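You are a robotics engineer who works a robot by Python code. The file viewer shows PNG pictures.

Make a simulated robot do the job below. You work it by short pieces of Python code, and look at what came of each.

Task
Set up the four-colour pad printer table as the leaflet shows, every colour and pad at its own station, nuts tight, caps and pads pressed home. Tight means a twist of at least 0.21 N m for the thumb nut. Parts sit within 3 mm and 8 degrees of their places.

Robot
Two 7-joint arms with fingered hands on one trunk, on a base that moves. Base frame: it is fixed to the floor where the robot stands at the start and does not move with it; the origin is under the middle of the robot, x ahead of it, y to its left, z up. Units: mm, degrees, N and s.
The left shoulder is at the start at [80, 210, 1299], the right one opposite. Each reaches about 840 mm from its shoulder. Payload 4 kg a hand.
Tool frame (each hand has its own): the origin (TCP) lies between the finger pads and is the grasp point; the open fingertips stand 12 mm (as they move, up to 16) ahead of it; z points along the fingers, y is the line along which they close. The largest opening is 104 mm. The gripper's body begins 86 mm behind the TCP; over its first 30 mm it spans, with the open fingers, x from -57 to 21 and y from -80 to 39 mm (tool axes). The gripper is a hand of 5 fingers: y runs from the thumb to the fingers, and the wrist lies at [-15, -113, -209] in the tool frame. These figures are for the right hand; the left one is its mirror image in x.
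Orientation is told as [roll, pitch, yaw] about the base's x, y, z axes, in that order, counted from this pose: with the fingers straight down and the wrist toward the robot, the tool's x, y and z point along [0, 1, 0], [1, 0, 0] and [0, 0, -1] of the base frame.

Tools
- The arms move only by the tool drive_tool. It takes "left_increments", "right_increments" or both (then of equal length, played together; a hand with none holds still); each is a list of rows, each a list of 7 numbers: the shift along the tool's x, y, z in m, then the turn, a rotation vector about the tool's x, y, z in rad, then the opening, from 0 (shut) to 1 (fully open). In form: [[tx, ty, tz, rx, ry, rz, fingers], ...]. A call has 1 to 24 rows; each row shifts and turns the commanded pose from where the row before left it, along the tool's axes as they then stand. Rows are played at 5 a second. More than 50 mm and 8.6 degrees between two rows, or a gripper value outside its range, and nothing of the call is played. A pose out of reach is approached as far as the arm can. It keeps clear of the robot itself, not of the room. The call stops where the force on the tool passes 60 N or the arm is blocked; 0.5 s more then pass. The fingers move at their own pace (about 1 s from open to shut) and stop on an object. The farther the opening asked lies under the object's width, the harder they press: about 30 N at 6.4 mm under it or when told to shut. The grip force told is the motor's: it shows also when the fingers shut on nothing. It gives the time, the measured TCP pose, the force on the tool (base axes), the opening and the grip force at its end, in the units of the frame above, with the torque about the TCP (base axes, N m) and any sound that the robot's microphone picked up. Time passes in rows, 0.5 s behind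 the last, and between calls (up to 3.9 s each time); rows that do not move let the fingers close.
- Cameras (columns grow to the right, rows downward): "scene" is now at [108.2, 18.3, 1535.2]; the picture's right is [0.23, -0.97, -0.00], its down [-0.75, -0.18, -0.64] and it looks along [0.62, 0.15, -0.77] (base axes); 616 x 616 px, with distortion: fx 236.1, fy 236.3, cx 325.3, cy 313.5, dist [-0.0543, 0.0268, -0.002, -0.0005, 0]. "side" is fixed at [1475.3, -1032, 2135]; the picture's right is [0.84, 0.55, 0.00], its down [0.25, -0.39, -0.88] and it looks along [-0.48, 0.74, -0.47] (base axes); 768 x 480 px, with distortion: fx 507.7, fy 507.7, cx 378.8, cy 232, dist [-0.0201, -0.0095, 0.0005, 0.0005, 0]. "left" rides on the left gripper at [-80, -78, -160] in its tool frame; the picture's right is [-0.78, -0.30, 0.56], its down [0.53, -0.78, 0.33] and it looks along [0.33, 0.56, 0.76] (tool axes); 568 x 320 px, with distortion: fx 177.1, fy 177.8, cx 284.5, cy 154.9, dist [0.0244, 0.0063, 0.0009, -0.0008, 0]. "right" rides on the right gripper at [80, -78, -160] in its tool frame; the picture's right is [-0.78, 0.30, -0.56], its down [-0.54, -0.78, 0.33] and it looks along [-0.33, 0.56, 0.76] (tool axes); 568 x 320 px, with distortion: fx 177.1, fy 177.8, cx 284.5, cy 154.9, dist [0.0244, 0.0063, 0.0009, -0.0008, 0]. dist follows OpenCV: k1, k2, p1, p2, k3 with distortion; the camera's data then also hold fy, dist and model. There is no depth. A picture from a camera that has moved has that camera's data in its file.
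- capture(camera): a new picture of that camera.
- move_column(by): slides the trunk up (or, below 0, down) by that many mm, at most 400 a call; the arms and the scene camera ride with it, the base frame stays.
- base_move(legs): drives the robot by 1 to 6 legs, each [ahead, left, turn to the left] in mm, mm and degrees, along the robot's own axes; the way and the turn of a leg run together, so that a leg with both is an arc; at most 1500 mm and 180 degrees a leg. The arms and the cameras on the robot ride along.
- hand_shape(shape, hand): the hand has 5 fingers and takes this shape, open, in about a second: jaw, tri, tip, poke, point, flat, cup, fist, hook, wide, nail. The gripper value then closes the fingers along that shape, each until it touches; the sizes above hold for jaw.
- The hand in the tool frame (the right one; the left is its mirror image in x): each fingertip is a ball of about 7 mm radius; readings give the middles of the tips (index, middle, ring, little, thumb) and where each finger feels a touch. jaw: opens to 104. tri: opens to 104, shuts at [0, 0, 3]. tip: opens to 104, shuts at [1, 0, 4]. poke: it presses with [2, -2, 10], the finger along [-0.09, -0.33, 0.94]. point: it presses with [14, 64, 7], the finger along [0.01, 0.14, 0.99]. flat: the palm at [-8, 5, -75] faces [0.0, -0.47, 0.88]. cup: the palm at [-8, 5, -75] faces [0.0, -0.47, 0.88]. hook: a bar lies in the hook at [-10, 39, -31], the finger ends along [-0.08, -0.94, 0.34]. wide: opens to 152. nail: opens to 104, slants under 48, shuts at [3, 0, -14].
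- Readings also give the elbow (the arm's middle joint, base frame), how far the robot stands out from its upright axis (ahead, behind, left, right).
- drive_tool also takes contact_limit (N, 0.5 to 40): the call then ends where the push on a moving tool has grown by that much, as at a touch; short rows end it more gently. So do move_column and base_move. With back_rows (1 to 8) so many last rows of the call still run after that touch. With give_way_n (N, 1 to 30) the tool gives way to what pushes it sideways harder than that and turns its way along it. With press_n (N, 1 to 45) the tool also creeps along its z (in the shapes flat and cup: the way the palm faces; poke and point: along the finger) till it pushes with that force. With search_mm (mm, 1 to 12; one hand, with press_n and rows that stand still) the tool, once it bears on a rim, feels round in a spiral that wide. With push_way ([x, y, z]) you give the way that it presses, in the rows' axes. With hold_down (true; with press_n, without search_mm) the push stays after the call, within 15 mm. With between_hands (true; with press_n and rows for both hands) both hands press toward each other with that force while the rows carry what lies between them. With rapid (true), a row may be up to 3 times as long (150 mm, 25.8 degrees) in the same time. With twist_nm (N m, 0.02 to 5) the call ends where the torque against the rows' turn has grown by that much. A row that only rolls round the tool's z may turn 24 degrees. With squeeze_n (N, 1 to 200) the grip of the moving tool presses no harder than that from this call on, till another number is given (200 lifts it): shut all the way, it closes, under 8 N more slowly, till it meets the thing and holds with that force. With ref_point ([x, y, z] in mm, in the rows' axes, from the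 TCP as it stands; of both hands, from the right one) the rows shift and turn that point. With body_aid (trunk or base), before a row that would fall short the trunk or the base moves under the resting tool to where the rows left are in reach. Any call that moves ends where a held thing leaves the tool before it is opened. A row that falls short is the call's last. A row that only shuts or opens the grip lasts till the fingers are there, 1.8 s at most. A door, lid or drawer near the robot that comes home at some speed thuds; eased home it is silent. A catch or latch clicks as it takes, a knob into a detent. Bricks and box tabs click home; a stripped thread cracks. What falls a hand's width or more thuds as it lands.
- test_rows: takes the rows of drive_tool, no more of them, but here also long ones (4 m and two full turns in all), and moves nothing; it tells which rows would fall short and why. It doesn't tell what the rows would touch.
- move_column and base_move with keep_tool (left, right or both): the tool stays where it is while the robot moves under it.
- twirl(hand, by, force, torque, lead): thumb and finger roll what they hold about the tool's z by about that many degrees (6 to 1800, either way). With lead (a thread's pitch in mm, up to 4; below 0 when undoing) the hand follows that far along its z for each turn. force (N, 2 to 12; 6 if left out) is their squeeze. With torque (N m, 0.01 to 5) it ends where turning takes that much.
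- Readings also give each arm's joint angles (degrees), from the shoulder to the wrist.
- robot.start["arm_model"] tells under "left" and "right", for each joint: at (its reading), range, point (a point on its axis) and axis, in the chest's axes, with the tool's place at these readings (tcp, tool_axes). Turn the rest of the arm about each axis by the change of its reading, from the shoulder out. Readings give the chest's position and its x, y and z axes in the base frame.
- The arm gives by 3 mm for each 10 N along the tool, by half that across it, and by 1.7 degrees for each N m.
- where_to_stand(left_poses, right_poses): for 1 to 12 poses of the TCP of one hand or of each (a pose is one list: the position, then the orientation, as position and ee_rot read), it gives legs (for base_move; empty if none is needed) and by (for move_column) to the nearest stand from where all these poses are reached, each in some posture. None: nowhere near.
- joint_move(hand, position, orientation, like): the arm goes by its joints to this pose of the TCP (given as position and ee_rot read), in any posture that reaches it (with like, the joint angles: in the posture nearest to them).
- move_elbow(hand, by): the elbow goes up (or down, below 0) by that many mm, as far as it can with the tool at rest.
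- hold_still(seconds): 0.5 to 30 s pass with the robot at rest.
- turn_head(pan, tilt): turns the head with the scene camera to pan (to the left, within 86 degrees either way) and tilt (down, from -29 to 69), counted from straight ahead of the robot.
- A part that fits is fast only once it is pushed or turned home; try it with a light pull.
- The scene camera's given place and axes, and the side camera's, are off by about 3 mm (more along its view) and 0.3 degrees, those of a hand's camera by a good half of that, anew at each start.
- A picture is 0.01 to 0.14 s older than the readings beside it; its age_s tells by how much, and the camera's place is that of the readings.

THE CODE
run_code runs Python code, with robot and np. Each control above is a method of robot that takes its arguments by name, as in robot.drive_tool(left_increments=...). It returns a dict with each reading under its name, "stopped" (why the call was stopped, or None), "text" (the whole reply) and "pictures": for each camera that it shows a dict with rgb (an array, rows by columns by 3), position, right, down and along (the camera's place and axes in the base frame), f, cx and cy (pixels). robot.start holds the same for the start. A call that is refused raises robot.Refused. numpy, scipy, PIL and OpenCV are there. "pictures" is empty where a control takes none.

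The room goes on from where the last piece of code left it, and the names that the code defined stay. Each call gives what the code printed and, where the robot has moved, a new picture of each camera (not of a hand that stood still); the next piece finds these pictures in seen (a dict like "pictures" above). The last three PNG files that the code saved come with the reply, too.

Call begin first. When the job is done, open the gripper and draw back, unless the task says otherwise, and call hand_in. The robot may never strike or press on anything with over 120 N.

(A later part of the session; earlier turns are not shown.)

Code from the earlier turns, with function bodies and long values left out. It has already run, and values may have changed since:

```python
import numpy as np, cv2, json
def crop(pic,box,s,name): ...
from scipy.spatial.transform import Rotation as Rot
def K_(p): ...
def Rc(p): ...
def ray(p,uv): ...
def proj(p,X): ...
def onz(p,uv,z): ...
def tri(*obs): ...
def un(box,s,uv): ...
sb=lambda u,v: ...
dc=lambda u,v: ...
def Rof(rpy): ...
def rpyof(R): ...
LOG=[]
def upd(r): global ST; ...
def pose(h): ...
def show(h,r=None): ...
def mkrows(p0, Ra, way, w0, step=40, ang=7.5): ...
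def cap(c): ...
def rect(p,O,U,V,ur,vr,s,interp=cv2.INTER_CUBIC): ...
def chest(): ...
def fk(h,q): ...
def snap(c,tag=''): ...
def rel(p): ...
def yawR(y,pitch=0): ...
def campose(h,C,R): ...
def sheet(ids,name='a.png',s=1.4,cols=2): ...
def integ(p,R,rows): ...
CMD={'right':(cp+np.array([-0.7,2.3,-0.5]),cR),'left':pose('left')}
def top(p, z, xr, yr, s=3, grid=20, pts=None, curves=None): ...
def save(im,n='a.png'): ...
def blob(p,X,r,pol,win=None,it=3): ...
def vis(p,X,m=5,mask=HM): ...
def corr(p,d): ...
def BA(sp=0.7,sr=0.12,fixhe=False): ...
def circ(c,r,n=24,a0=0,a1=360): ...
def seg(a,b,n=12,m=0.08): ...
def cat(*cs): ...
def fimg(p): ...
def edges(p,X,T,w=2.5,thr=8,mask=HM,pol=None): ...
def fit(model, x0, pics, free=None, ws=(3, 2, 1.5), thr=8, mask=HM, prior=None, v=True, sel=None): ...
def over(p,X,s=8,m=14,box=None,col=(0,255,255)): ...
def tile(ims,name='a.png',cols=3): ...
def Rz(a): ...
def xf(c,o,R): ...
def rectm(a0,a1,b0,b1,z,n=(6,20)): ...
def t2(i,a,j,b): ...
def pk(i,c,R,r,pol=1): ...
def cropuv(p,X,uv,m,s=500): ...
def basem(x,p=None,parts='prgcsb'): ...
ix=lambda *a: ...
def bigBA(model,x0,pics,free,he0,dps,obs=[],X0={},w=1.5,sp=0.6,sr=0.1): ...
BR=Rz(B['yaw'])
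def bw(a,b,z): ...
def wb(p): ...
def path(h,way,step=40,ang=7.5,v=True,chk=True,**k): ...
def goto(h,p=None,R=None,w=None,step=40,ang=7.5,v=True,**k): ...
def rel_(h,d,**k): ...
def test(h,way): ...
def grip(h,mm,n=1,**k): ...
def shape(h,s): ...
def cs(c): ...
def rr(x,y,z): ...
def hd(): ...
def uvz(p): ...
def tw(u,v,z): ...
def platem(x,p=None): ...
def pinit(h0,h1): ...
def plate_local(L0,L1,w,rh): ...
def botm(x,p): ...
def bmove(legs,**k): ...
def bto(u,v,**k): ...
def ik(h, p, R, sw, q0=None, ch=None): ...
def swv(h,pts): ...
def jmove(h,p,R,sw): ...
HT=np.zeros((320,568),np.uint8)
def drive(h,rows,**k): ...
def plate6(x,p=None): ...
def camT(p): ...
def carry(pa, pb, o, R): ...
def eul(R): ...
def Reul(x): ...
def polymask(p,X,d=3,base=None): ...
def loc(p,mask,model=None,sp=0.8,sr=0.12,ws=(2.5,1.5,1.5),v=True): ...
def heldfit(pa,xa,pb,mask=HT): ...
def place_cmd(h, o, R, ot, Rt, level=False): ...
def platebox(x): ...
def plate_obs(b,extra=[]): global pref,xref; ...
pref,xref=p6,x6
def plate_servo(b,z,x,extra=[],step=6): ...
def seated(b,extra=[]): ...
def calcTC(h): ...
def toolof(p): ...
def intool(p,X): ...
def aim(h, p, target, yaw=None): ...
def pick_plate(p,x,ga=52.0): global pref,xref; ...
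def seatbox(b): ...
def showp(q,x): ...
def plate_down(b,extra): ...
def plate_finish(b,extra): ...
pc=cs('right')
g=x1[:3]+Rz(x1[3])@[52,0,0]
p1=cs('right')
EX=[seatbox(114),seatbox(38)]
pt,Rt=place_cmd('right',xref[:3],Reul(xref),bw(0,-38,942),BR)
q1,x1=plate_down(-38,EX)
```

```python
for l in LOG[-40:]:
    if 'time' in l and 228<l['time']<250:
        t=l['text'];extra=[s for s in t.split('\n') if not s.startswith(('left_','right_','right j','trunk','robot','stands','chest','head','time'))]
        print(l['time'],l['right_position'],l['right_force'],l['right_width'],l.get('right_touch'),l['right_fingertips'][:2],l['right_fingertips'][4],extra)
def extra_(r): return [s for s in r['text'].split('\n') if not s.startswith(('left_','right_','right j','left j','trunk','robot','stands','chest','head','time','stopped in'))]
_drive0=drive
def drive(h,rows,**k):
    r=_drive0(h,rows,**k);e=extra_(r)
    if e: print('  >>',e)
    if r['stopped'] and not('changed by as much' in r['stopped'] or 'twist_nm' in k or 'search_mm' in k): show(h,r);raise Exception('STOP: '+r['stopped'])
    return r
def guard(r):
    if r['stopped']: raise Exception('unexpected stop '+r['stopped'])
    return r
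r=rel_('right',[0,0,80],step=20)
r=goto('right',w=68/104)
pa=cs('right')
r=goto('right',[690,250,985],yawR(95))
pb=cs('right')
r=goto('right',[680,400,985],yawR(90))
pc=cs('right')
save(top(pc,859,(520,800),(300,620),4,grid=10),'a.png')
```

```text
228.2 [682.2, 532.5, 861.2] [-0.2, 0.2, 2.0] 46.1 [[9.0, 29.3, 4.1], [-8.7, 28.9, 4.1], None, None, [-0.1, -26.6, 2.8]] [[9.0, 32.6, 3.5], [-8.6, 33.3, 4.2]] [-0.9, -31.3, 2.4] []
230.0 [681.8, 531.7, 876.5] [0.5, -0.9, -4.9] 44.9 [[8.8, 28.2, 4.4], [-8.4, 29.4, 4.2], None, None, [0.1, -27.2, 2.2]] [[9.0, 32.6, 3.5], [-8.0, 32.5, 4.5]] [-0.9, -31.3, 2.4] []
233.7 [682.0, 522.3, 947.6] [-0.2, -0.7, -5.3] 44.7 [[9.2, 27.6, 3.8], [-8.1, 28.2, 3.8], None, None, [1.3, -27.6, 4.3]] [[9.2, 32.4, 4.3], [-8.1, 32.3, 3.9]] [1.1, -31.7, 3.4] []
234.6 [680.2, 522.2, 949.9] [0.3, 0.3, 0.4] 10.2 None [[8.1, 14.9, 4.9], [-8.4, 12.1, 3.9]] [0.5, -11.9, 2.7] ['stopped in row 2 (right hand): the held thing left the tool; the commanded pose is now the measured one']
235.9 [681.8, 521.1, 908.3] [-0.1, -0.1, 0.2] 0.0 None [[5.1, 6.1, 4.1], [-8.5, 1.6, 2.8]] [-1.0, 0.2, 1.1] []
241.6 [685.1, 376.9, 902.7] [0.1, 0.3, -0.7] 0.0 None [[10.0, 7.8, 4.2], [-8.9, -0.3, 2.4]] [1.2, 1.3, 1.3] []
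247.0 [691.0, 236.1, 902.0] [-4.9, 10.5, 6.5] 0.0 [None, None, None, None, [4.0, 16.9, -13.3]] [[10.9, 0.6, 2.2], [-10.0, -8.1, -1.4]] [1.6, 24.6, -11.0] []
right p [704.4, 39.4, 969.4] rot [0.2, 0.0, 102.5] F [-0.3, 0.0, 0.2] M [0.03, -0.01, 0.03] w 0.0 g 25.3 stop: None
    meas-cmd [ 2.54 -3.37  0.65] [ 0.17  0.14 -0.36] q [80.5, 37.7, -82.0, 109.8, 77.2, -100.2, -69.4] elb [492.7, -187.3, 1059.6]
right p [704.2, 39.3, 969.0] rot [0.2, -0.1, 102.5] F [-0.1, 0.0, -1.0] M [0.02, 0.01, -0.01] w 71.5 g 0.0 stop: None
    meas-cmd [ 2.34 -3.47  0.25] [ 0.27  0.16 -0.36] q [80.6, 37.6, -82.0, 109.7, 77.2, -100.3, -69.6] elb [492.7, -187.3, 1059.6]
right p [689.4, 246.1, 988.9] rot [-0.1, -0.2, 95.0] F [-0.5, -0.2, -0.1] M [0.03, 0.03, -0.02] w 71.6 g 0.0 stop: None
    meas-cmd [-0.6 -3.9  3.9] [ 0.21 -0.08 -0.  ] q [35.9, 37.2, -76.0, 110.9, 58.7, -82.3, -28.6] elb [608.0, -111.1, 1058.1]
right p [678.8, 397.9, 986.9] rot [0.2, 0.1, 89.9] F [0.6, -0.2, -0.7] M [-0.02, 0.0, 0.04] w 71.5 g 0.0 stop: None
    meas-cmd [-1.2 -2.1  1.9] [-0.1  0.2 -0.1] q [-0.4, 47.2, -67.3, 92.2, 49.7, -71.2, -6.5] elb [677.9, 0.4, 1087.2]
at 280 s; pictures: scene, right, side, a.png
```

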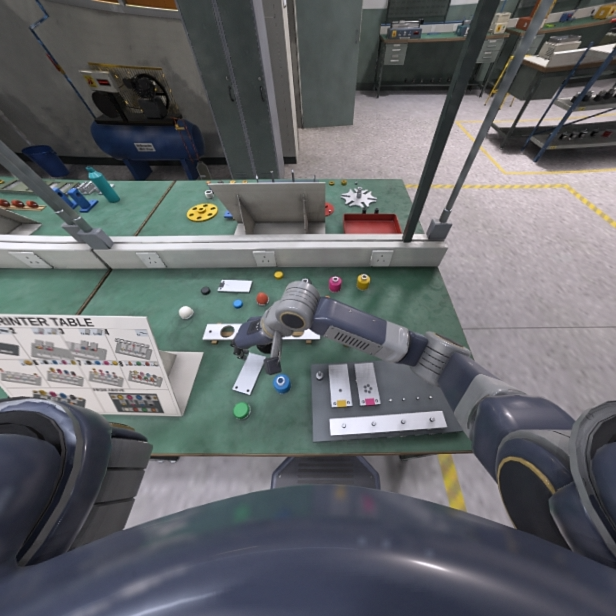

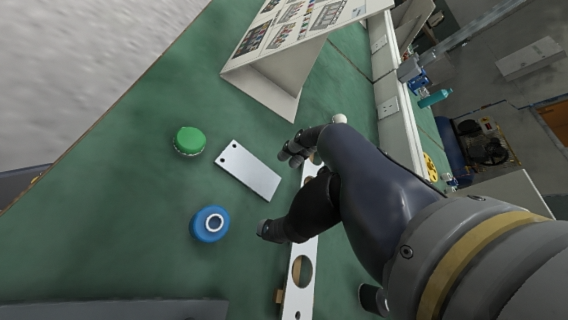

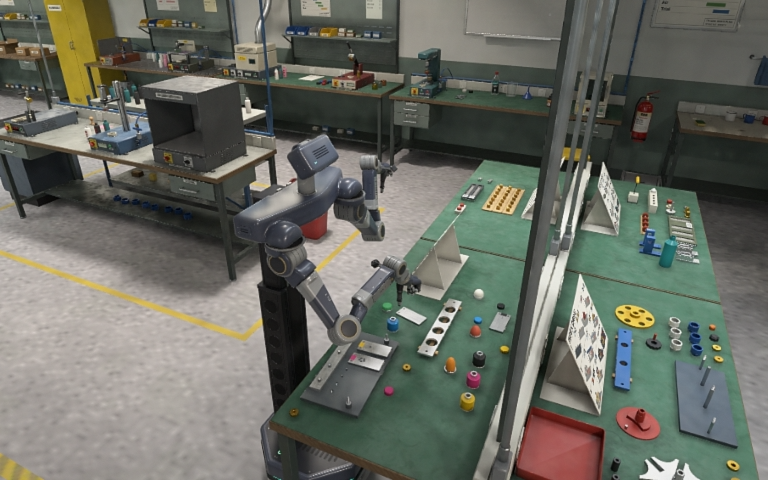

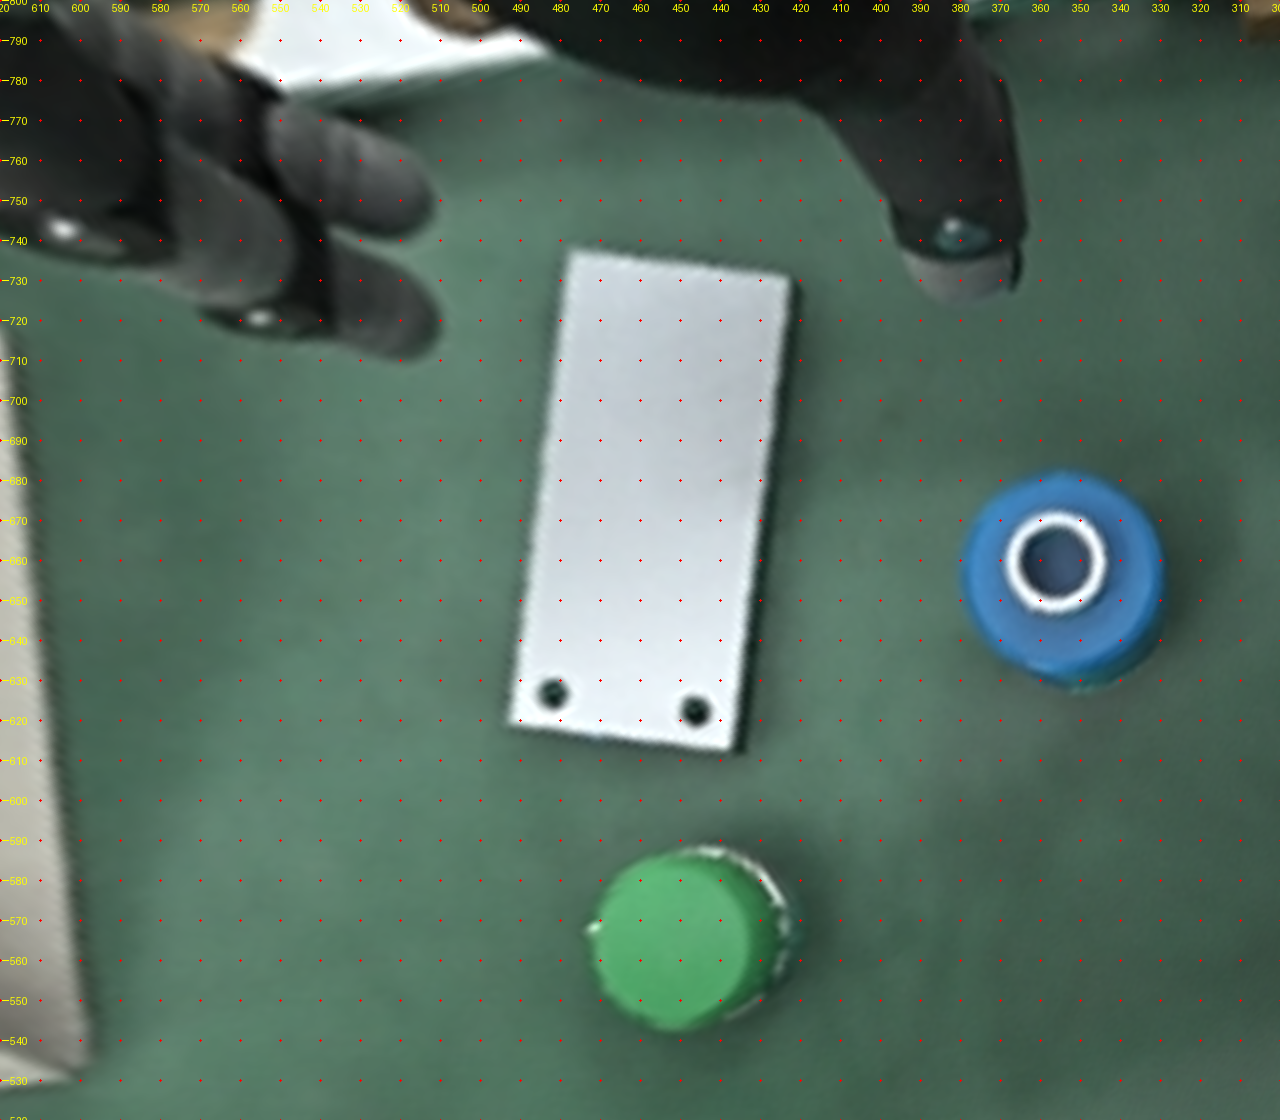

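```python
def sync(h,a=0.6):
    pm,Rm=pose(h);p,R=CMD[h];CMD[h]=(p+a*(pm-p),Rot.from_rotvec(a*Rot.from_matrix(Rm@R.T).as_rotvec()).as_matrix()@R)
sync('right',0.8)
x1=fit(plate6,[624.3,464,859,-7,0,0],[pc],[0,1,3],mask=HT)
g=x1[:3]+Rz(x1[3])@[52,0,0]
def Rx(a): return Rot.from_euler('x',a,degrees=True).as_matrix()
def Ry(a): return Rot.from_euler('y',a,degrees=True).as_matrix()
TILT=-1.5
r=goto('right',[g[0],g[1],960],yawR(x1[3]+90)@Rx(TILT),w=66/104)
r=guard(goto('right',[g[0],g[1],890],step=12,contact_limit=6))
p=cs('right');x1=fit(plate6,x1,[p],[0,1,3],mask=HT);g=x1[:3]+Rz(x1[3])@[52,0,0]
pt,Rt=aim('right',p,[g[0],g[1],868],x1[3]+90);r=goto('right',pt,Rt,step=8)
p=cs('right');x1=fit(plate6,x1,[p],[0,1,3],mask=HT);print(intool(p,x1[:3]),intool(p,x1[:3]+Rz(x1[3])@[52,0,0]))
r=rel_('right',[0,0,-10],step=1.0,contact_limit=3);print(r.get('right_touch'),r['right_fingertips'])
r=rel_('right',[0,0,-2],step=1.0);print(r.get('right_touch'),r['right_fingertips'])
```

```text
fit [624.36 463.91 859.    -7.16   0.     0.  ] sd [0.13 0.12 0.13] n [84] med px 0.09
right p [677.8, 457.7, 960.8] rot [-0.1, -1.7, 83.0] F [-0.2, -0.3, -0.5] M [0.0, 0.05, -0.02] w 67.0 g 0.0 stop: None
    meas-cmd [1.85 0.28 0.8 ] [ 0.19 -0.12  0.16] q [-11.8, 47.5, -65.4, 81.8, 41.0, -63.3, 3.2] elb [668.5, 44.1, 1090.1]
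right p [679.1, 457.6, 889.3] rot [-0.1, -1.7, 83.0] F [-0.2, -0.2, -0.2] M [0.03, 0.02, 0.0] w 67.5 g 0.0 stop: None
    meas-cmd [ 3.15  0.18 -0.7 ] [ 0.19 -0.12  0.16] q [-11.7, 41.9, -68.4, 74.1, 38.7, -53.0, -0.7] elb [648.4, 37.6, 1071.2]
 fit [626.11 465.81 859.    -7.18   0.     0.  ] sd [0.1  0.1  0.13] n [58] med px 0.13
right p [676.1, 459.4, 869.1] rot [0.0, -1.7, 82.4] F [0.1, 0.8, 0.5] M [-0.01, 0.0, 0.02] w 67.5 g 0.1 stop: None
    meas-cmd [2.33 0.84 1.19] [ 0.2  -0.03 -0.24] q [-12.7, 40.2, -68.6, 71.2, 37.4, -49.9, -0.9] elb [645.5, 36.6, 1064.9]
 fit [625.82 465.93 859.    -7.03   0.     0.  ] sd [0.08 0.09 0.18] n [47] med px 0.08
[51.57 -0.67  9.33] [-0.43 -0.24  9.45]
right p [675.8, 458.9, 862.6] rot [0.0, -1.6, 82.4] F [0.0, 0.7, 0.7] M [-0.02, 0.01, 0.0] w 67.0 g 0.0 stop: stopped in row 7 (right hand): the force on the tool changed by as much as was asked; the commanded pose now lies on the row's line, as far along as the tool got
    meas-cmd [ 2.03  0.34 -0.01] [ 0.1  -0.01 -0.24] q [-12.8, 39.8, -68.6, 70.5, 37.3, -49.2, -1.2] elb [642.4, 36.8, 1063.0]
None [[8.8, 39.8, 3.8], [-8.6, 40.5, 4.0], [-24.8, -7.6, -54.7], [-36.1, -9.1, -62.3], [-0.3, -41.0, 3.5]]
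right p [675.7, 459.1, 862.4] rot [-0.1, -1.6, 82.4] F [0.1, -1.0, 2.6] M [-0.12, 0.01, 0.0] w 67.0 g 0.0 stop: None
    meas-cmd [1.93 0.54 1.79] [ 0.09 -0.11 -0.24] q [-13.0, 39.9, -68.6, 70.4, 37.4, -49.1, -1.3] elb [643.5, 39.0, 1066.2]
[None, None, None, None, [3.3, -45.7, 10.2]] [[8.8, 39.8, 3.8], [-8.6, 40.5, 4.0], [-24.8, -7.6, -54.7], [-36.1, -9.1, -62.3], [-0.3, -41.0, 3.5]]
at 292 s; pictures: scene, right, side
```

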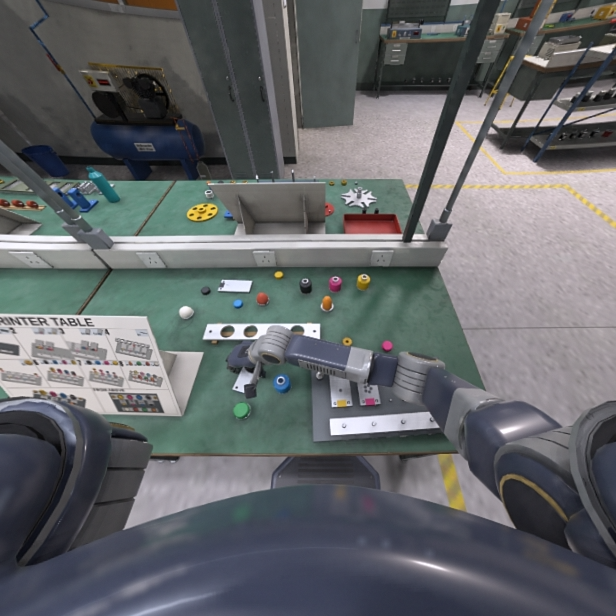

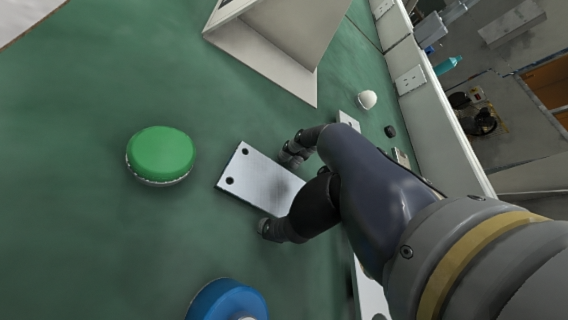

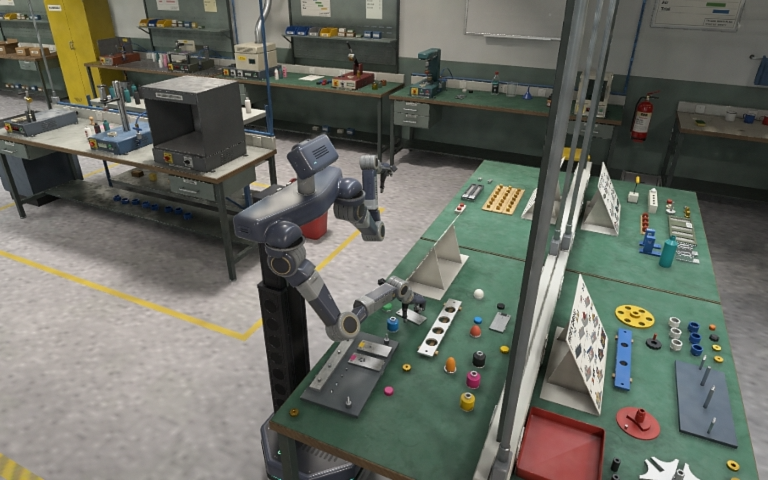

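```python
r=rel_('right',[0,0,3],v=False)
TILT=-0.8
r=goto('right',None,CMD['right'][1]@Rx(0.7),w=60/104,v=False);grip('right',60,2)
r=rel_('right',[0,0,-6],step=1.0,contact_limit=3);print(r.get('right_touch'))
r=rel_('right',[0,0,-4],step=1.0);print(r.get('right_touch'),r['right_fingertips'])
r=grip('right',0,4,squeeze_n=25);show('right');print(r.get('right_touch'),r['right_fingertips'])
p5=cs('right');x5=fit(plate6,x1,[p5],[0,1,3],mask=HT);print(intool(p5,x5[:3]))
def touches(n=6):
    T=[]
    for i in range(n):
        r=upd(robot.hold_still(seconds=0.5));t=r.get('right_touch')
        T.append([t[k] if t and t[k] else [np.nan]*3 for k in(0,1,4)])
    print(' touch',np.nanmean(T,0).round(1).tolist(),'tips',[r['right_fingertips'][k] for k in(0,1,4)],r['right_width'],r['right_force'])
touches()
r=rel_('right',[0,0,12],step=2)
touches()
p6=cs('right');x6=heldfit(p5,x5,p6)
tile([over(p,plate6(x)[0],700,box=(210,130,340,250)) for p,x in((p5,x5),(p6,x6))])
```

```text
right p [676.3, 459.1, 861.9] rot [-0.1, -1.1, 82.5] F [-0.1, -0.3, -1.0] M [0.02, 0.0, -0.03] w 60.4 g 0.2 stop: stopped in row 4 (right hand): the force on the tool changed by as much as was asked; the commanded pose now lies on the row's line, as far along as the tool got
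    meas-cmd [ 2.53  0.54 -0.01] [ 0.28 -0.14 -0.14] q [-13.4, 40.1, -68.4, 70.2, 37.3, -49.8, -1.0] elb [644.0, 38.1, 1065.3]
None
right p [676.2, 459.6, 861.4] rot [-0.1, -1.0, 82.5] F [1.1, 0.2, 6.7] M [-0.26, 0.08, 0.03] w 60.4 g 0.0 stop: None
    meas-cmd [2.43 1.04 3.49] [ 0.19 -0.13 -0.14] q [-13.7, 40.3, -68.3, 69.7, 37.5, -49.7, -1.1] elb [645.2, 41.7, 1064.6]
[None, None, None, None, [3.5, -43.0, 11.2]] [[9.5, 37.3, 3.0], [-8.7, 36.8, 4.7], [-24.8, -6.9, -56.3], [-36.1, -9.1, -62.3], [-0.8, -38.6, 3.5]]
right p [675.9, 458.4, 861.9] rot [-0.1, -0.6, 82.5] F [-0.1, -3.7, 7.1] M [-0.29, 0.08, -0.02] w 44.5 g 24.8 stop: None
[[9.1, 25.4, 4.2], [-8.8, 26.4, 4.2], None, None, [1.3, -32.4, 4.5]] [[8.9, 30.0, 3.9], [-9.4, 29.4, 3.8], [-25.1, -7.0, -63.3], [-36.0, -7.8, -69.6], [0.5, -35.2, 3.4]]
 fit [626.38 464.91 859.    -4.48   0.     0.  ] sd [0.21 0.25 0.52] n [12] med px 0.20
[52.23  0.58  3.07]
 touch [[8.7, 25.1, 3.8], [-8.9, 25.9, 4.2], [1.2, -31.9, 3.9]] tips [[8.9, 30.0, 3.9], [-9.4, 29.4, 3.8], [0.5, -35.2, 3.4]] 44.5 [0.5, -2.6, 6.5]
right p [675.9, 459.1, 872.3] rot [-0.1, -1.0, 82.4] F [0.0, 0.4, -5.0] M [-0.01, -0.03, 0.0] w 44.2 g 25.3 stop: None
    meas-cmd [2.13 0.54 2.39] [ 0.19 -0.13 -0.24] q [-13.1, 40.4, -68.1, 71.6, 37.2, -51.2, -0.6] elb [641.4, 42.1, 1064.9]
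 touch [[9.0, 26.0, 3.8], [-8.9, 26.1, 4.1], [-0.1, -30.0, 3.0]] tips [[8.9, 30.0, 3.9], [-9.4, 29.4, 3.8], [0.5, -35.2, 3.4]] 44.2 [0.1, 0.0, -5.8]
 held change [-0.03 -5.66 -0.03 -2.72 -0.09  0.25]
at 310 s; pictures: scene, right, side, a.png
```

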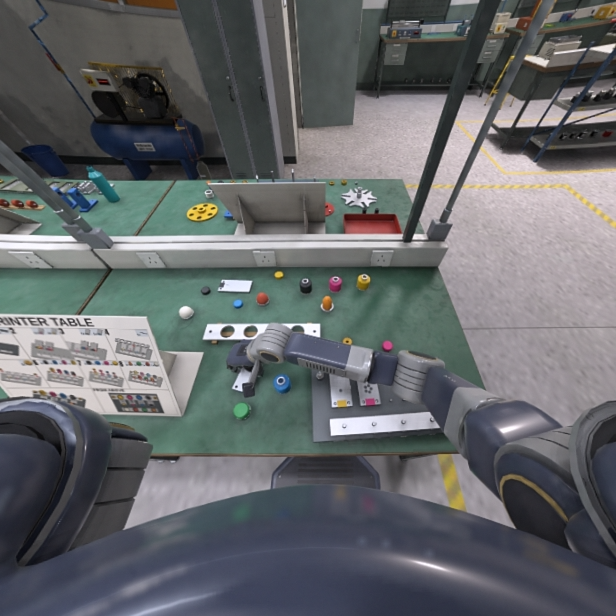

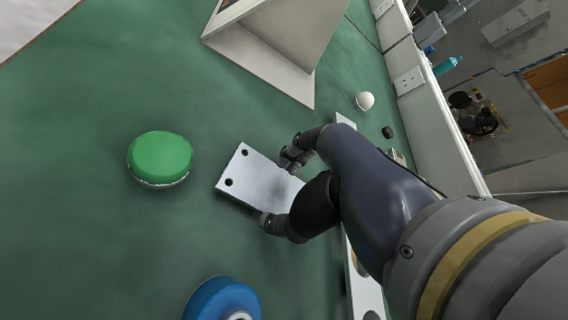

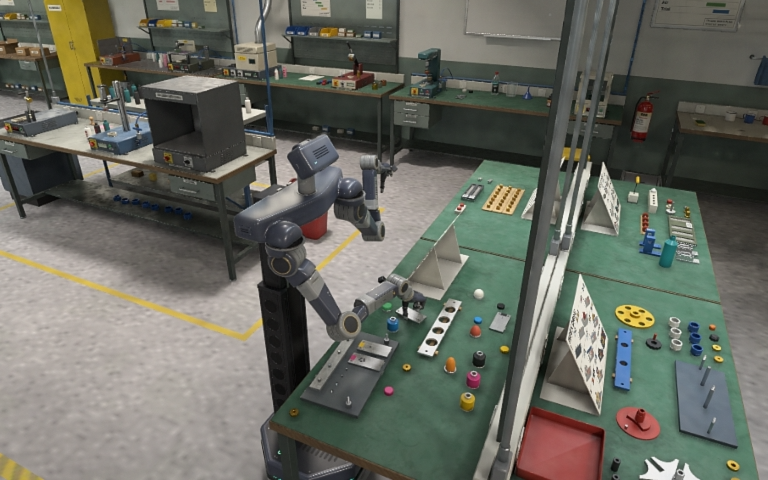

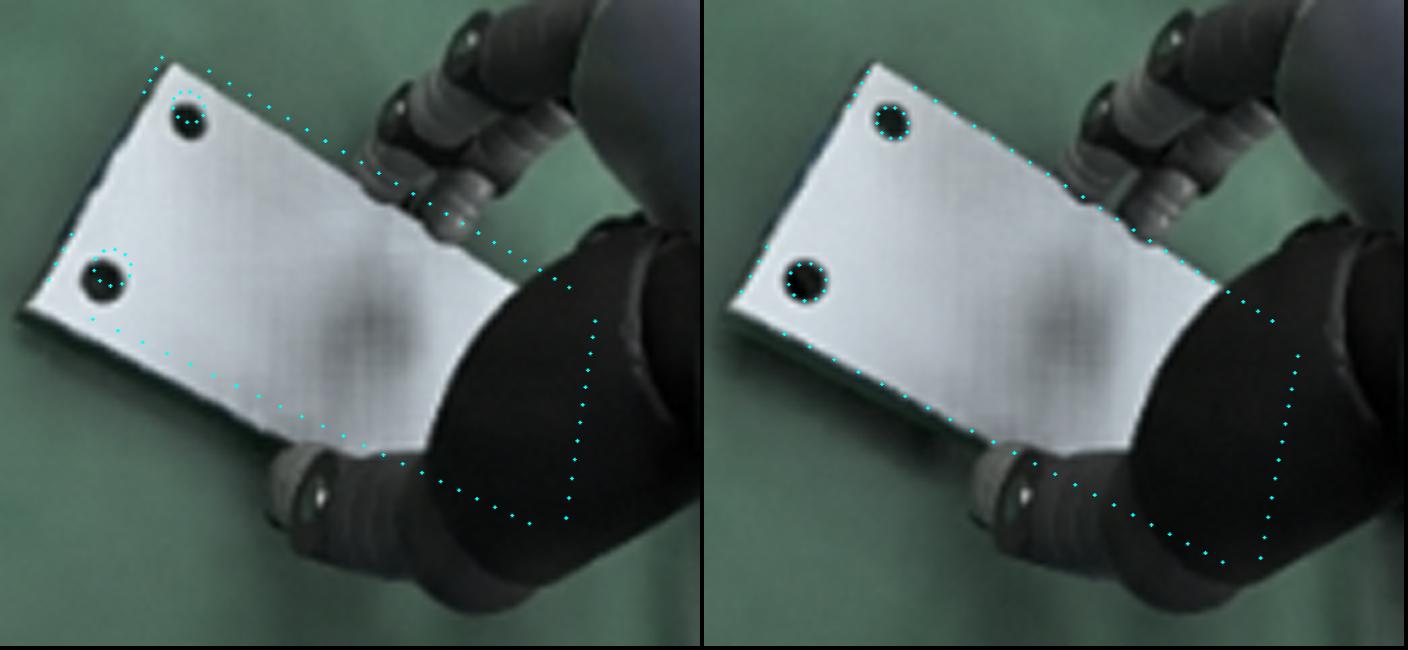

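```python
x6=fit(plate6,[626,462,869,-7,0,0],[p6],mask=HT,prior=[3,3,.5,3,.5,2]);pref,xref=p6,x6
c0=CMD['right'][0].copy()
for k in range(3):
    r=path('right',[(c0+[0,25,0],CMD['right'][1],None),(c0+[0,0,0],CMD['right'][1],None),(c0+[0,25,0],CMD['right'][1],None),(c0,CMD['right'][1],None)],step=25,v=False)
    touches(4);p7=cs('right');x7=heldfit(p6,x6,p7)
tile([over(p,plate6(x)[0],700,box=(210,130,340,250)) for p,x in((p6,x6),(p7,x7))])
```

```text
fit [624.71 463.38 868.96  -7.19  -0.09   0.24] sd [0.12 0.19 0.43 0.25 0.38 0.62] n [46] med px 0.11
 touch [[9.0, 26.4, 4.2], [-9.2, 26.0, 4.0], [0.1, -29.9, 3.2]] tips [[8.9, 30.0, 3.9], [-9.4, 29.4, 3.8], [0.5, -35.2, 3.4]] 43.7 [0.0, -0.9, -5.2]
 held change [-0.06  0.06 -0.04  0.05 -0.16  0.16]
 touch [[8.4, 26.1, 3.7], [-9.1, 26.1, 4.0], [0.2, -29.8, 2.9]] tips [[8.7, 29.8, 4.0], [-9.4, 29.4, 3.8], [-0.4, -35.1, 3.4]] 43.8 [-0.1, 0.2, -6.1]
 held change [ 0.17 -0.06 -0.02 -0.34 -0.2   0.23]
 touch [[9.0, 25.6, 4.0], [-7.6, 26.0, 4.0], [0.2, -29.8, 3.0]] tips [[9.5, 30.8, 3.8], [-8.6, 30.4, 5.2], [-0.4, -35.1, 3.4]] 43.3 [1.1, 0.6, -5.7]
 held change [-0.44  0.03 -0.06  0.26 -0.57  1.48]
at 324 s; pictures: scene, side, a.png
```

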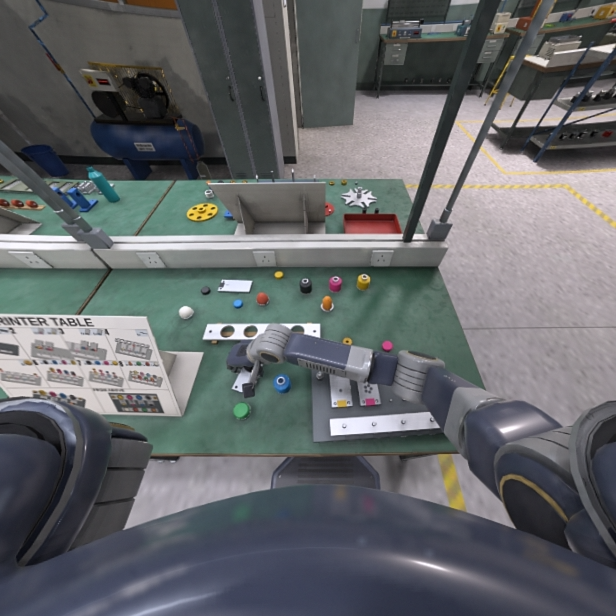

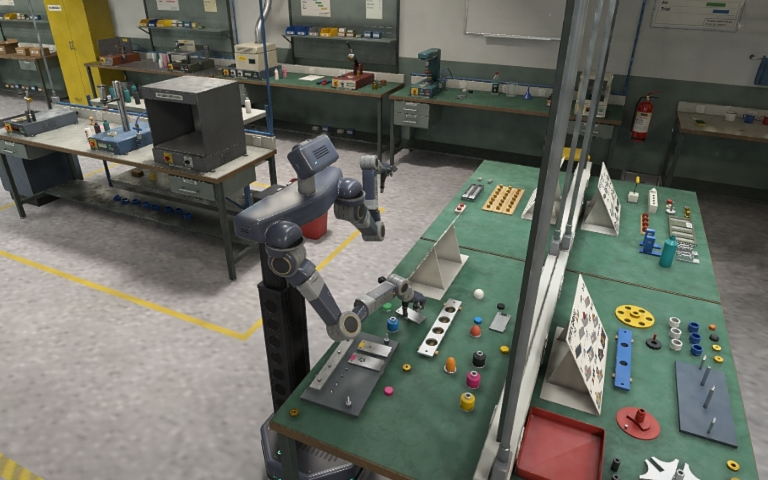

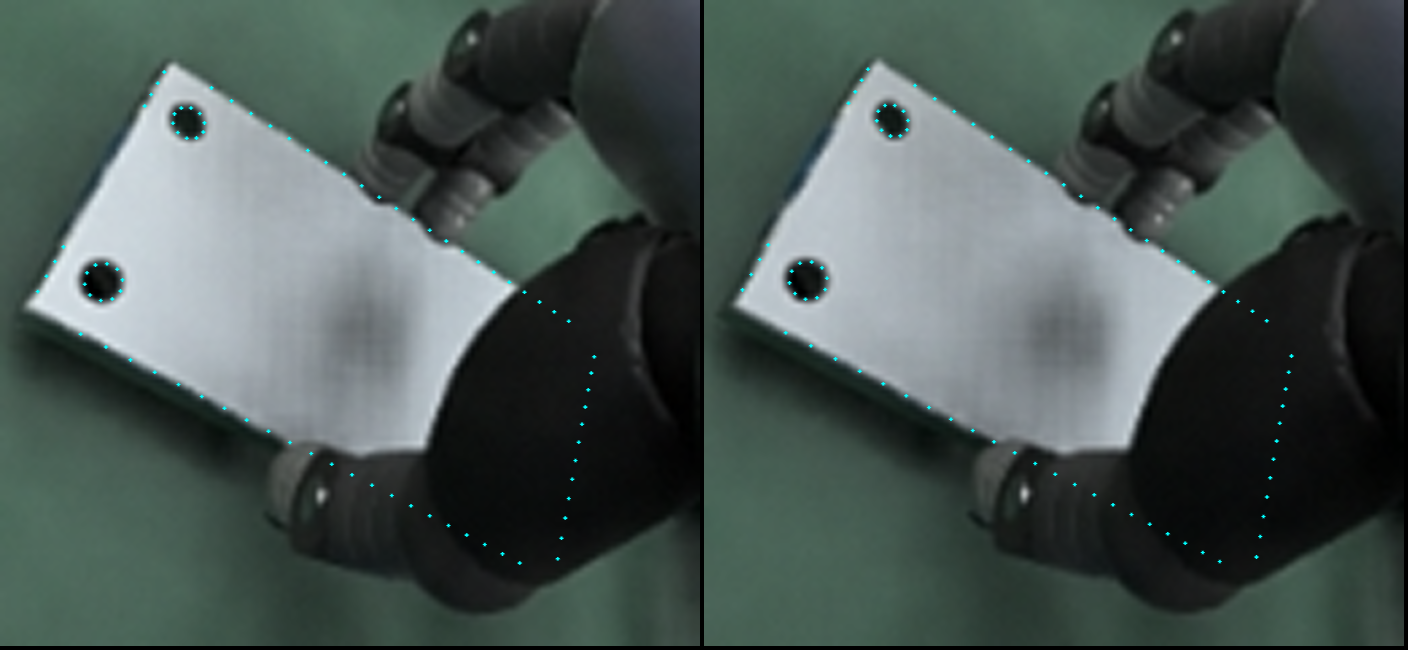

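```python
def ease(h,p=None,R=None,vmax=15,amax=6,v=True,**k):
    p0,Ra=CMD[h];p=p0 if p is None else np.array(p,float);R=Ra if R is None else R
    rv=Rot.from_matrix(Ra.T@R).as_rotvec();D=np.linalg.norm(p-p0);A=np.degrees(np.linalg.norm(rv))
    n=int(max(4,np.ceil(1.35*D/vmax),np.ceil(1.35*A/amax)));parts=int(np.ceil(n/24));m=int(np.ceil(n/parts))
    for j in range(parts):
        wv=np.minimum(1,np.minimum(np.arange(1,m+1),np.arange(m,0,-1))/max(2,min(5,m/3)));s=(j+np.cumsum(wv)/wv.sum())/parts
        r=path(h,[(p0+t*(p-p0),Ra@Rot.from_rotvec(rv*t).as_matrix(),None,50) for t in s],ang=8.5,v=v and j==parts-1,**k)
        if r['stopped']: break
    return r
def erel(h,d,**k): return ease(h,CMD[h][0]+np.array(d,float),**k)
sync('right',0.0)
c0=CMD['right'][0].copy()
r=ease('right',[c0[0],c0[1],902],vmax=8)
r=ease('right',[795,455,902],vmax=12);print(r['right_touch'])
r=ease('right',[800,200,902],Rz(7)@CMD['right'][1],vmax=14);print(r['right_touch'])
r=ease('right',[900,-50,902],vmax=14);print(r['right_touch'])
p7=cs('right');x7=heldfit(p6,x6,p7);print(x7)
```

```text
right p [676.4, 457.8, 902.8] rot [-0.1, -1.0, 82.3] F [0.7, 0.0, -5.2] M [0.02, -0.01, -0.01] w 43.1 g 25.4 stop: None
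    meas-cmd [ 2.63 -0.76  0.8 ] [ 0.19 -0.13 -0.34] q [-12.6, 42.3, -66.9, 75.8, 37.7, -56.1, 1.0] elb [651.0, 39.0, 1071.5]
right p [798.5, 455.2, 903.8] rot [-0.1, -1.0, 82.4] F [-0.8, 0.0, -5.7] M [0.02, 0.02, -0.03] w 43.1 g 25.8 stop: None
    meas-cmd [3.5 0.2 1.8] [ 0.19 -0.13 -0.24] q [-13.3, 52.1, -60.0, 54.5, 56.3, -51.7, -21.9] elb [682.4, 57.6, 1111.9]
[[7.9, 26.0, 3.7], [-9.5, 26.0, 4.6], None, None, [-0.1, -30.4, 2.9]]
right p [801.1, 236.6, 904.4] rot [-0.1, -1.0, 88.7] F [-0.2, 0.2, -0.9] M [-0.03, 0.01, 0.0] w 10.8 g 0.1 stop: stopped in row 10 (right hand): the held thing left the tool; the commanded pose is now the measured one
Traceback (most recent call last):
  File "code44", line 16, in <module>
    r=ease('right',[800,200,902],Rz(7)@CMD['right'][1],vmax=14);print(r['right_touch'])
  File "code44", line 8, in ease
    r=path(h,[(p0+t*(p-p0),Ra@Rot.from_rotvec(rv*t).as_matrix(),None,50) for t in s],ang=8.5,v=v and j==parts-1,**k)
  File "code17", line 18, in path
    r=drive(h,rows[i:i+24],**k)
  File "code40", line 11, in drive
    if r['stopped'] and not('changed by as much' in r['stopped'] or 'twist_nm' in k or 'search_mm' in k): show(h,r);raise Exception('STOP: '+r['stopped'])
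                                                                                                                    ^^^^^^^^^^^^^^^^^^^^^^^^^^^^^^^^^^^^^^
Exception: STOP: stopped in row 10 (right hand): the held thing left the tool; the commanded pose is now the measured one
at 337 s; pictures: scene, right, side
```

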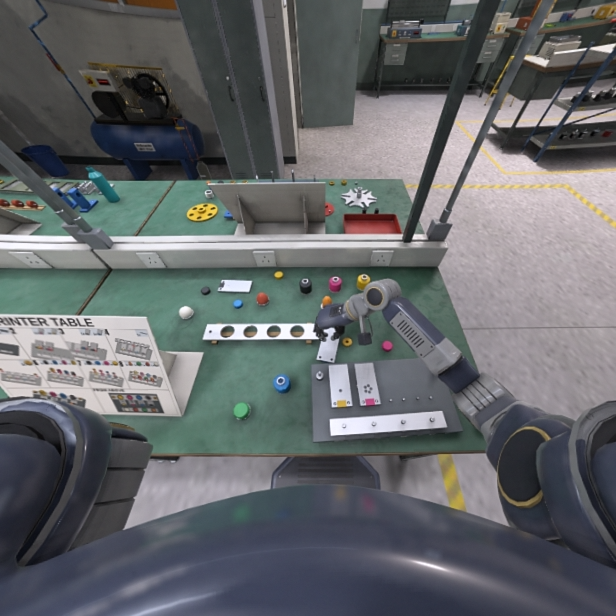

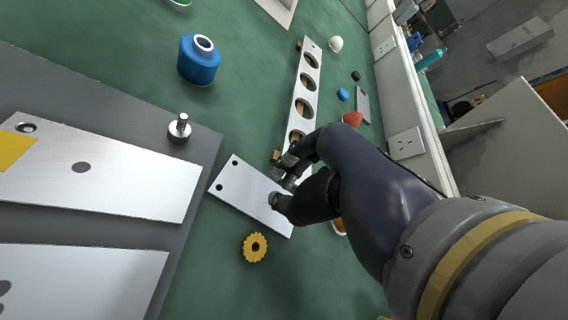

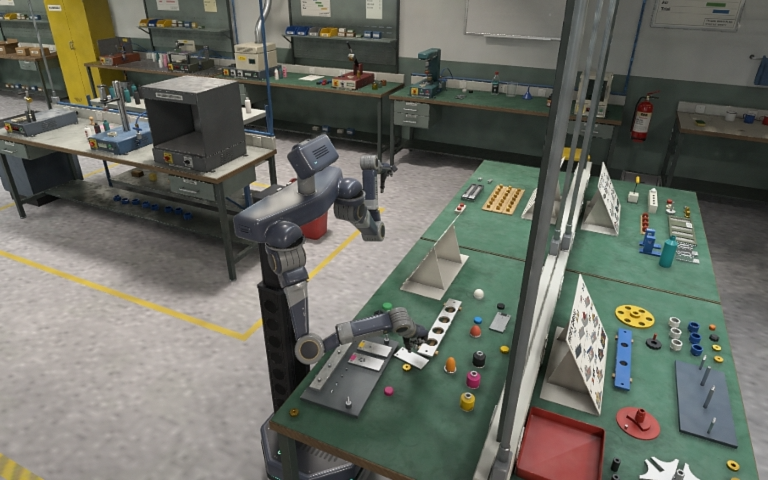

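```python
r=goto('right',CMD['right'][0]+[0,0,60],yawR(90),step=15)
r=goto('right',w=68/104)
r=goto('right',[830,190,975]);sync('right');pa=cs('right')
r=goto('right',[880,190,975]);sync('right');pb=cs('right')
pa=loc(pa,polymask(pa,np.vstack([seatbox(114),seatbox(38)]),2,HT))
save(top(pa,859,(700,920),(130,380),5,grid=10),'a.png')
print([ (l['time'],l['right_width'],l['right_grip_force']) for l in LOG if 'time' in l and 300<l['time']<340][::3])
```

```text
right p [800.7, 236.9, 965.5] rot [-0.2, 0.2, 89.7] F [0.0, 0.0, 0.3] M [0.02, 0.01, 0.0] w 0.1 g 24.8 stop: None
    meas-cmd [-0.4  0.3  1.1] [-0.2 -0.2 -0.3] q [29.0, 42.5, -64.3, 90.0, 63.0, -78.3, -39.9] elb [636.6, -99.1, 1076.4]
right p [800.6, 236.9, 965.3] rot [-0.1, 0.2, 89.7] F [-0.8, -0.7, -0.4] M [-0.01, 0.02, 0.0] w 67.6 g 0.0 stop: None
    meas-cmd [-0.5  0.3  0.9] [-0.2 -0.1 -0.3] q [29.0, 42.4, -64.3, 89.9, 63.0, -78.3, -40.0] elb [638.3, -98.7, 1072.5]
right p [828.7, 189.8, 974.1] rot [-0.1, 0.1, 89.7] F [-0.5, 0.2, 0.0] M [0.03, 0.01, 0.0] w 67.7 g 0.1 stop: None
    meas-cmd [-1.3 -0.2 -0.9] [-0.1 -0.1 -0.3] q [34.4, 45.4, -62.6, 87.2, 68.5, -81.5, -46.8] elb [636.1, -118.9, 1084.0]
right p [879.2, 191.4, 977.3] rot [-0.1, 0.1, 89.7] F [0.1, -0.4, -0.1] M [0.02, -0.02, -0.01] w 67.7 g 0.1 stop: None
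    meas-cmd [-0.8  1.4  2.3] [-0.04 -0.04 -0.12] q [28.0, 51.5, -58.3, 74.4, 72.2, -80.2, -52.4] elb [669.0, -106.7, 1105.2]
 loc [ 0.81  1.55  0.54 -0.22  0.08  0.05] n 36 med 0.14
[(300.2, 44.5, 24.8), (302.3, 44.5, 25.3), (304.1, 44.5, 24.8), (307.1, 44.2, 24.9), (308.9, 44.2, 25.5), (313.6, 43.7, 24.5), (315.3, 43.7, 24.6), (318.3, 43.8, 25.3), (321.4, 43.3, 24.9), (323.2, 43.3, 25.1), (331.3, 43.1, 25.8)]
at 345 s; pictures: scene, right, side, a.png
```

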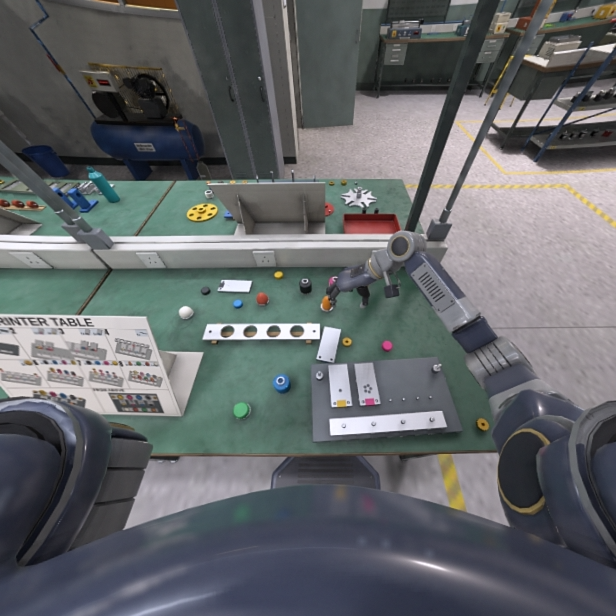

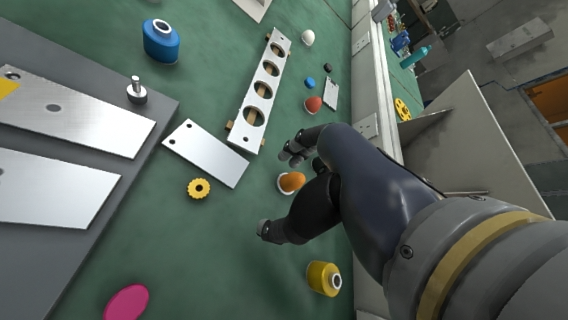

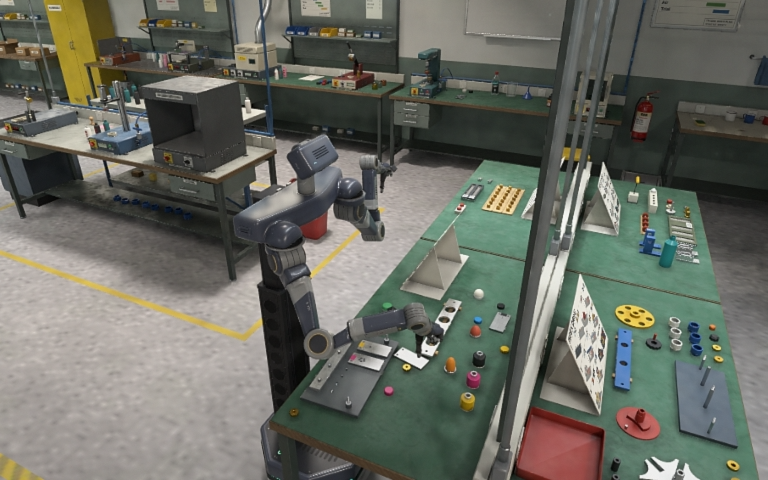

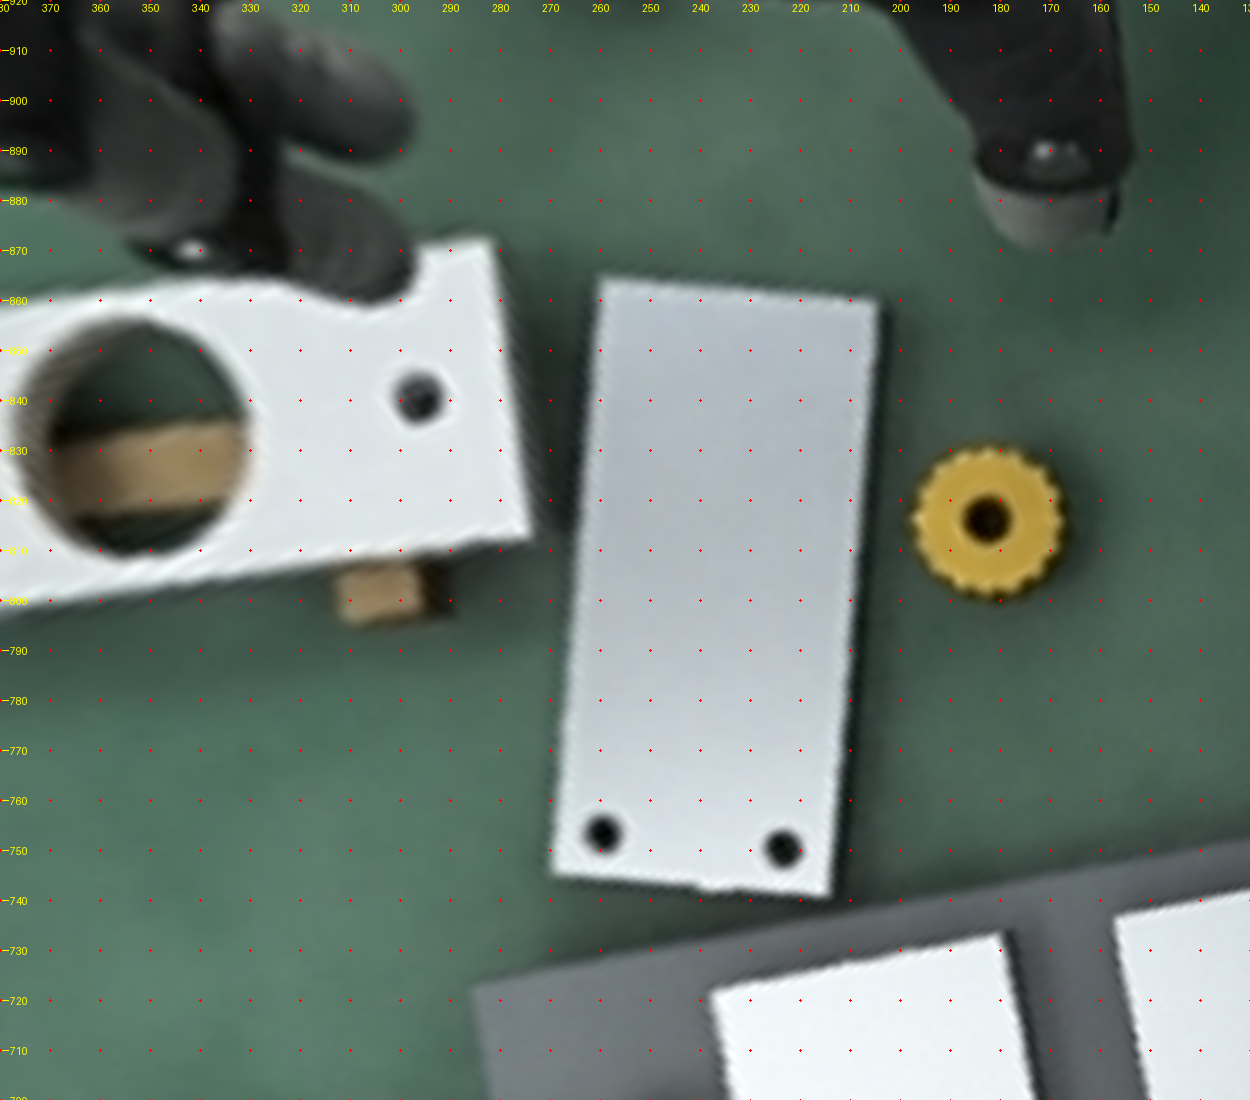

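```python
x1=fit(plate6,[752,241.5,859.5,-4.7,0,0],[pa],[0,1,3],mask=HT)
shape('right','tip');r=grip('right',66,3)
AP=9.
g=x1[:3]+Rz(x1[3])@[AP,0,0]
r=goto('right',[g[0],g[1],960],yawR(x1[3]+90)@Rx(-0.4));sync('right')
r=guard(goto('right',[g[0],g[1],895],step=12,contact_limit=6))
p=cs('right');x1=fit(plate6,x1,[p],[0,1,3],mask=HT);g=x1[:3]+Rz(x1[3])@[AP,0,0]
pt,Rt=aim('right',p,[g[0],g[1],869],x1[3]+90);r=guard(goto('right',pt,Rt,step=6,contact_limit=5))
p=cs('right');x1=fit(plate6,x1,[p],[0,1,3],mask=HT);print(intool(p,x1[:3]+Rz(x1[3])@[AP,0,0]))
tile([over(p,plate6(x1)[0],7,box=(220,110,370,260))])
```

```text
fit [751.64 241.06 859.5   -4.71   0.     0.  ] sd [0.14 0.11 0.12] n [84] med px 0.10
right p [761.5, 239.6, 960.1] rot [-0.1, -0.6, 85.3] F [-0.1, 0.0, 0.0] M [0.0, 0.03, -0.04] w 68.7 g 0.0 stop: None
    meas-cmd [ 0.89 -0.72  0.1 ] [ 0.19 -0.12  0.01] q [34.1, 35.6, -69.2, 99.6, 55.5, -77.8, -32.4] elb [602.7, -102.6, 1050.7]
right p [762.8, 240.2, 895.0] rot [-0.1, -0.6, 85.4] F [0.4, -0.3, 0.4] M [-0.02, 0.01, 0.02] w 68.7 g 0.1 stop: None
    meas-cmd [ 2.19 -0.12  0.  ] [ 0.08 -0.05  0.1 ] q [37.7, 29.2, -74.3, 92.5, 52.1, -70.2, -40.7] elb [569.1, -97.2, 1033.7]
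 fit [751.22 240.53 859.5   -4.47   0.     0.  ] sd [0.1  0.1  0.12] n [47] med px 0.08
right p [759.5, 239.0, 868.9] rot [-0.1, -0.6, 85.4] F [-0.9, -0.2, -0.5] M [-0.04, 0.01, 0.02] w 68.7 g 0.0 stop: None
    meas-cmd [ 0.25 -0.44 -0.78] [ 0.08 -0.05 -0.05] q [39.4, 26.4, -75.7, 89.6, 51.0, -67.6, -44.4] elb [555.1, -94.4, 1029.8]
 fit [751.05 240.4  859.5   -4.58   0.     0.  ] sd [0.14 0.14 0.12] n [41] med px 0.19
[-0.5   0.93  9.52]
at 356 s; pictures: scene, right, side, a.png
```

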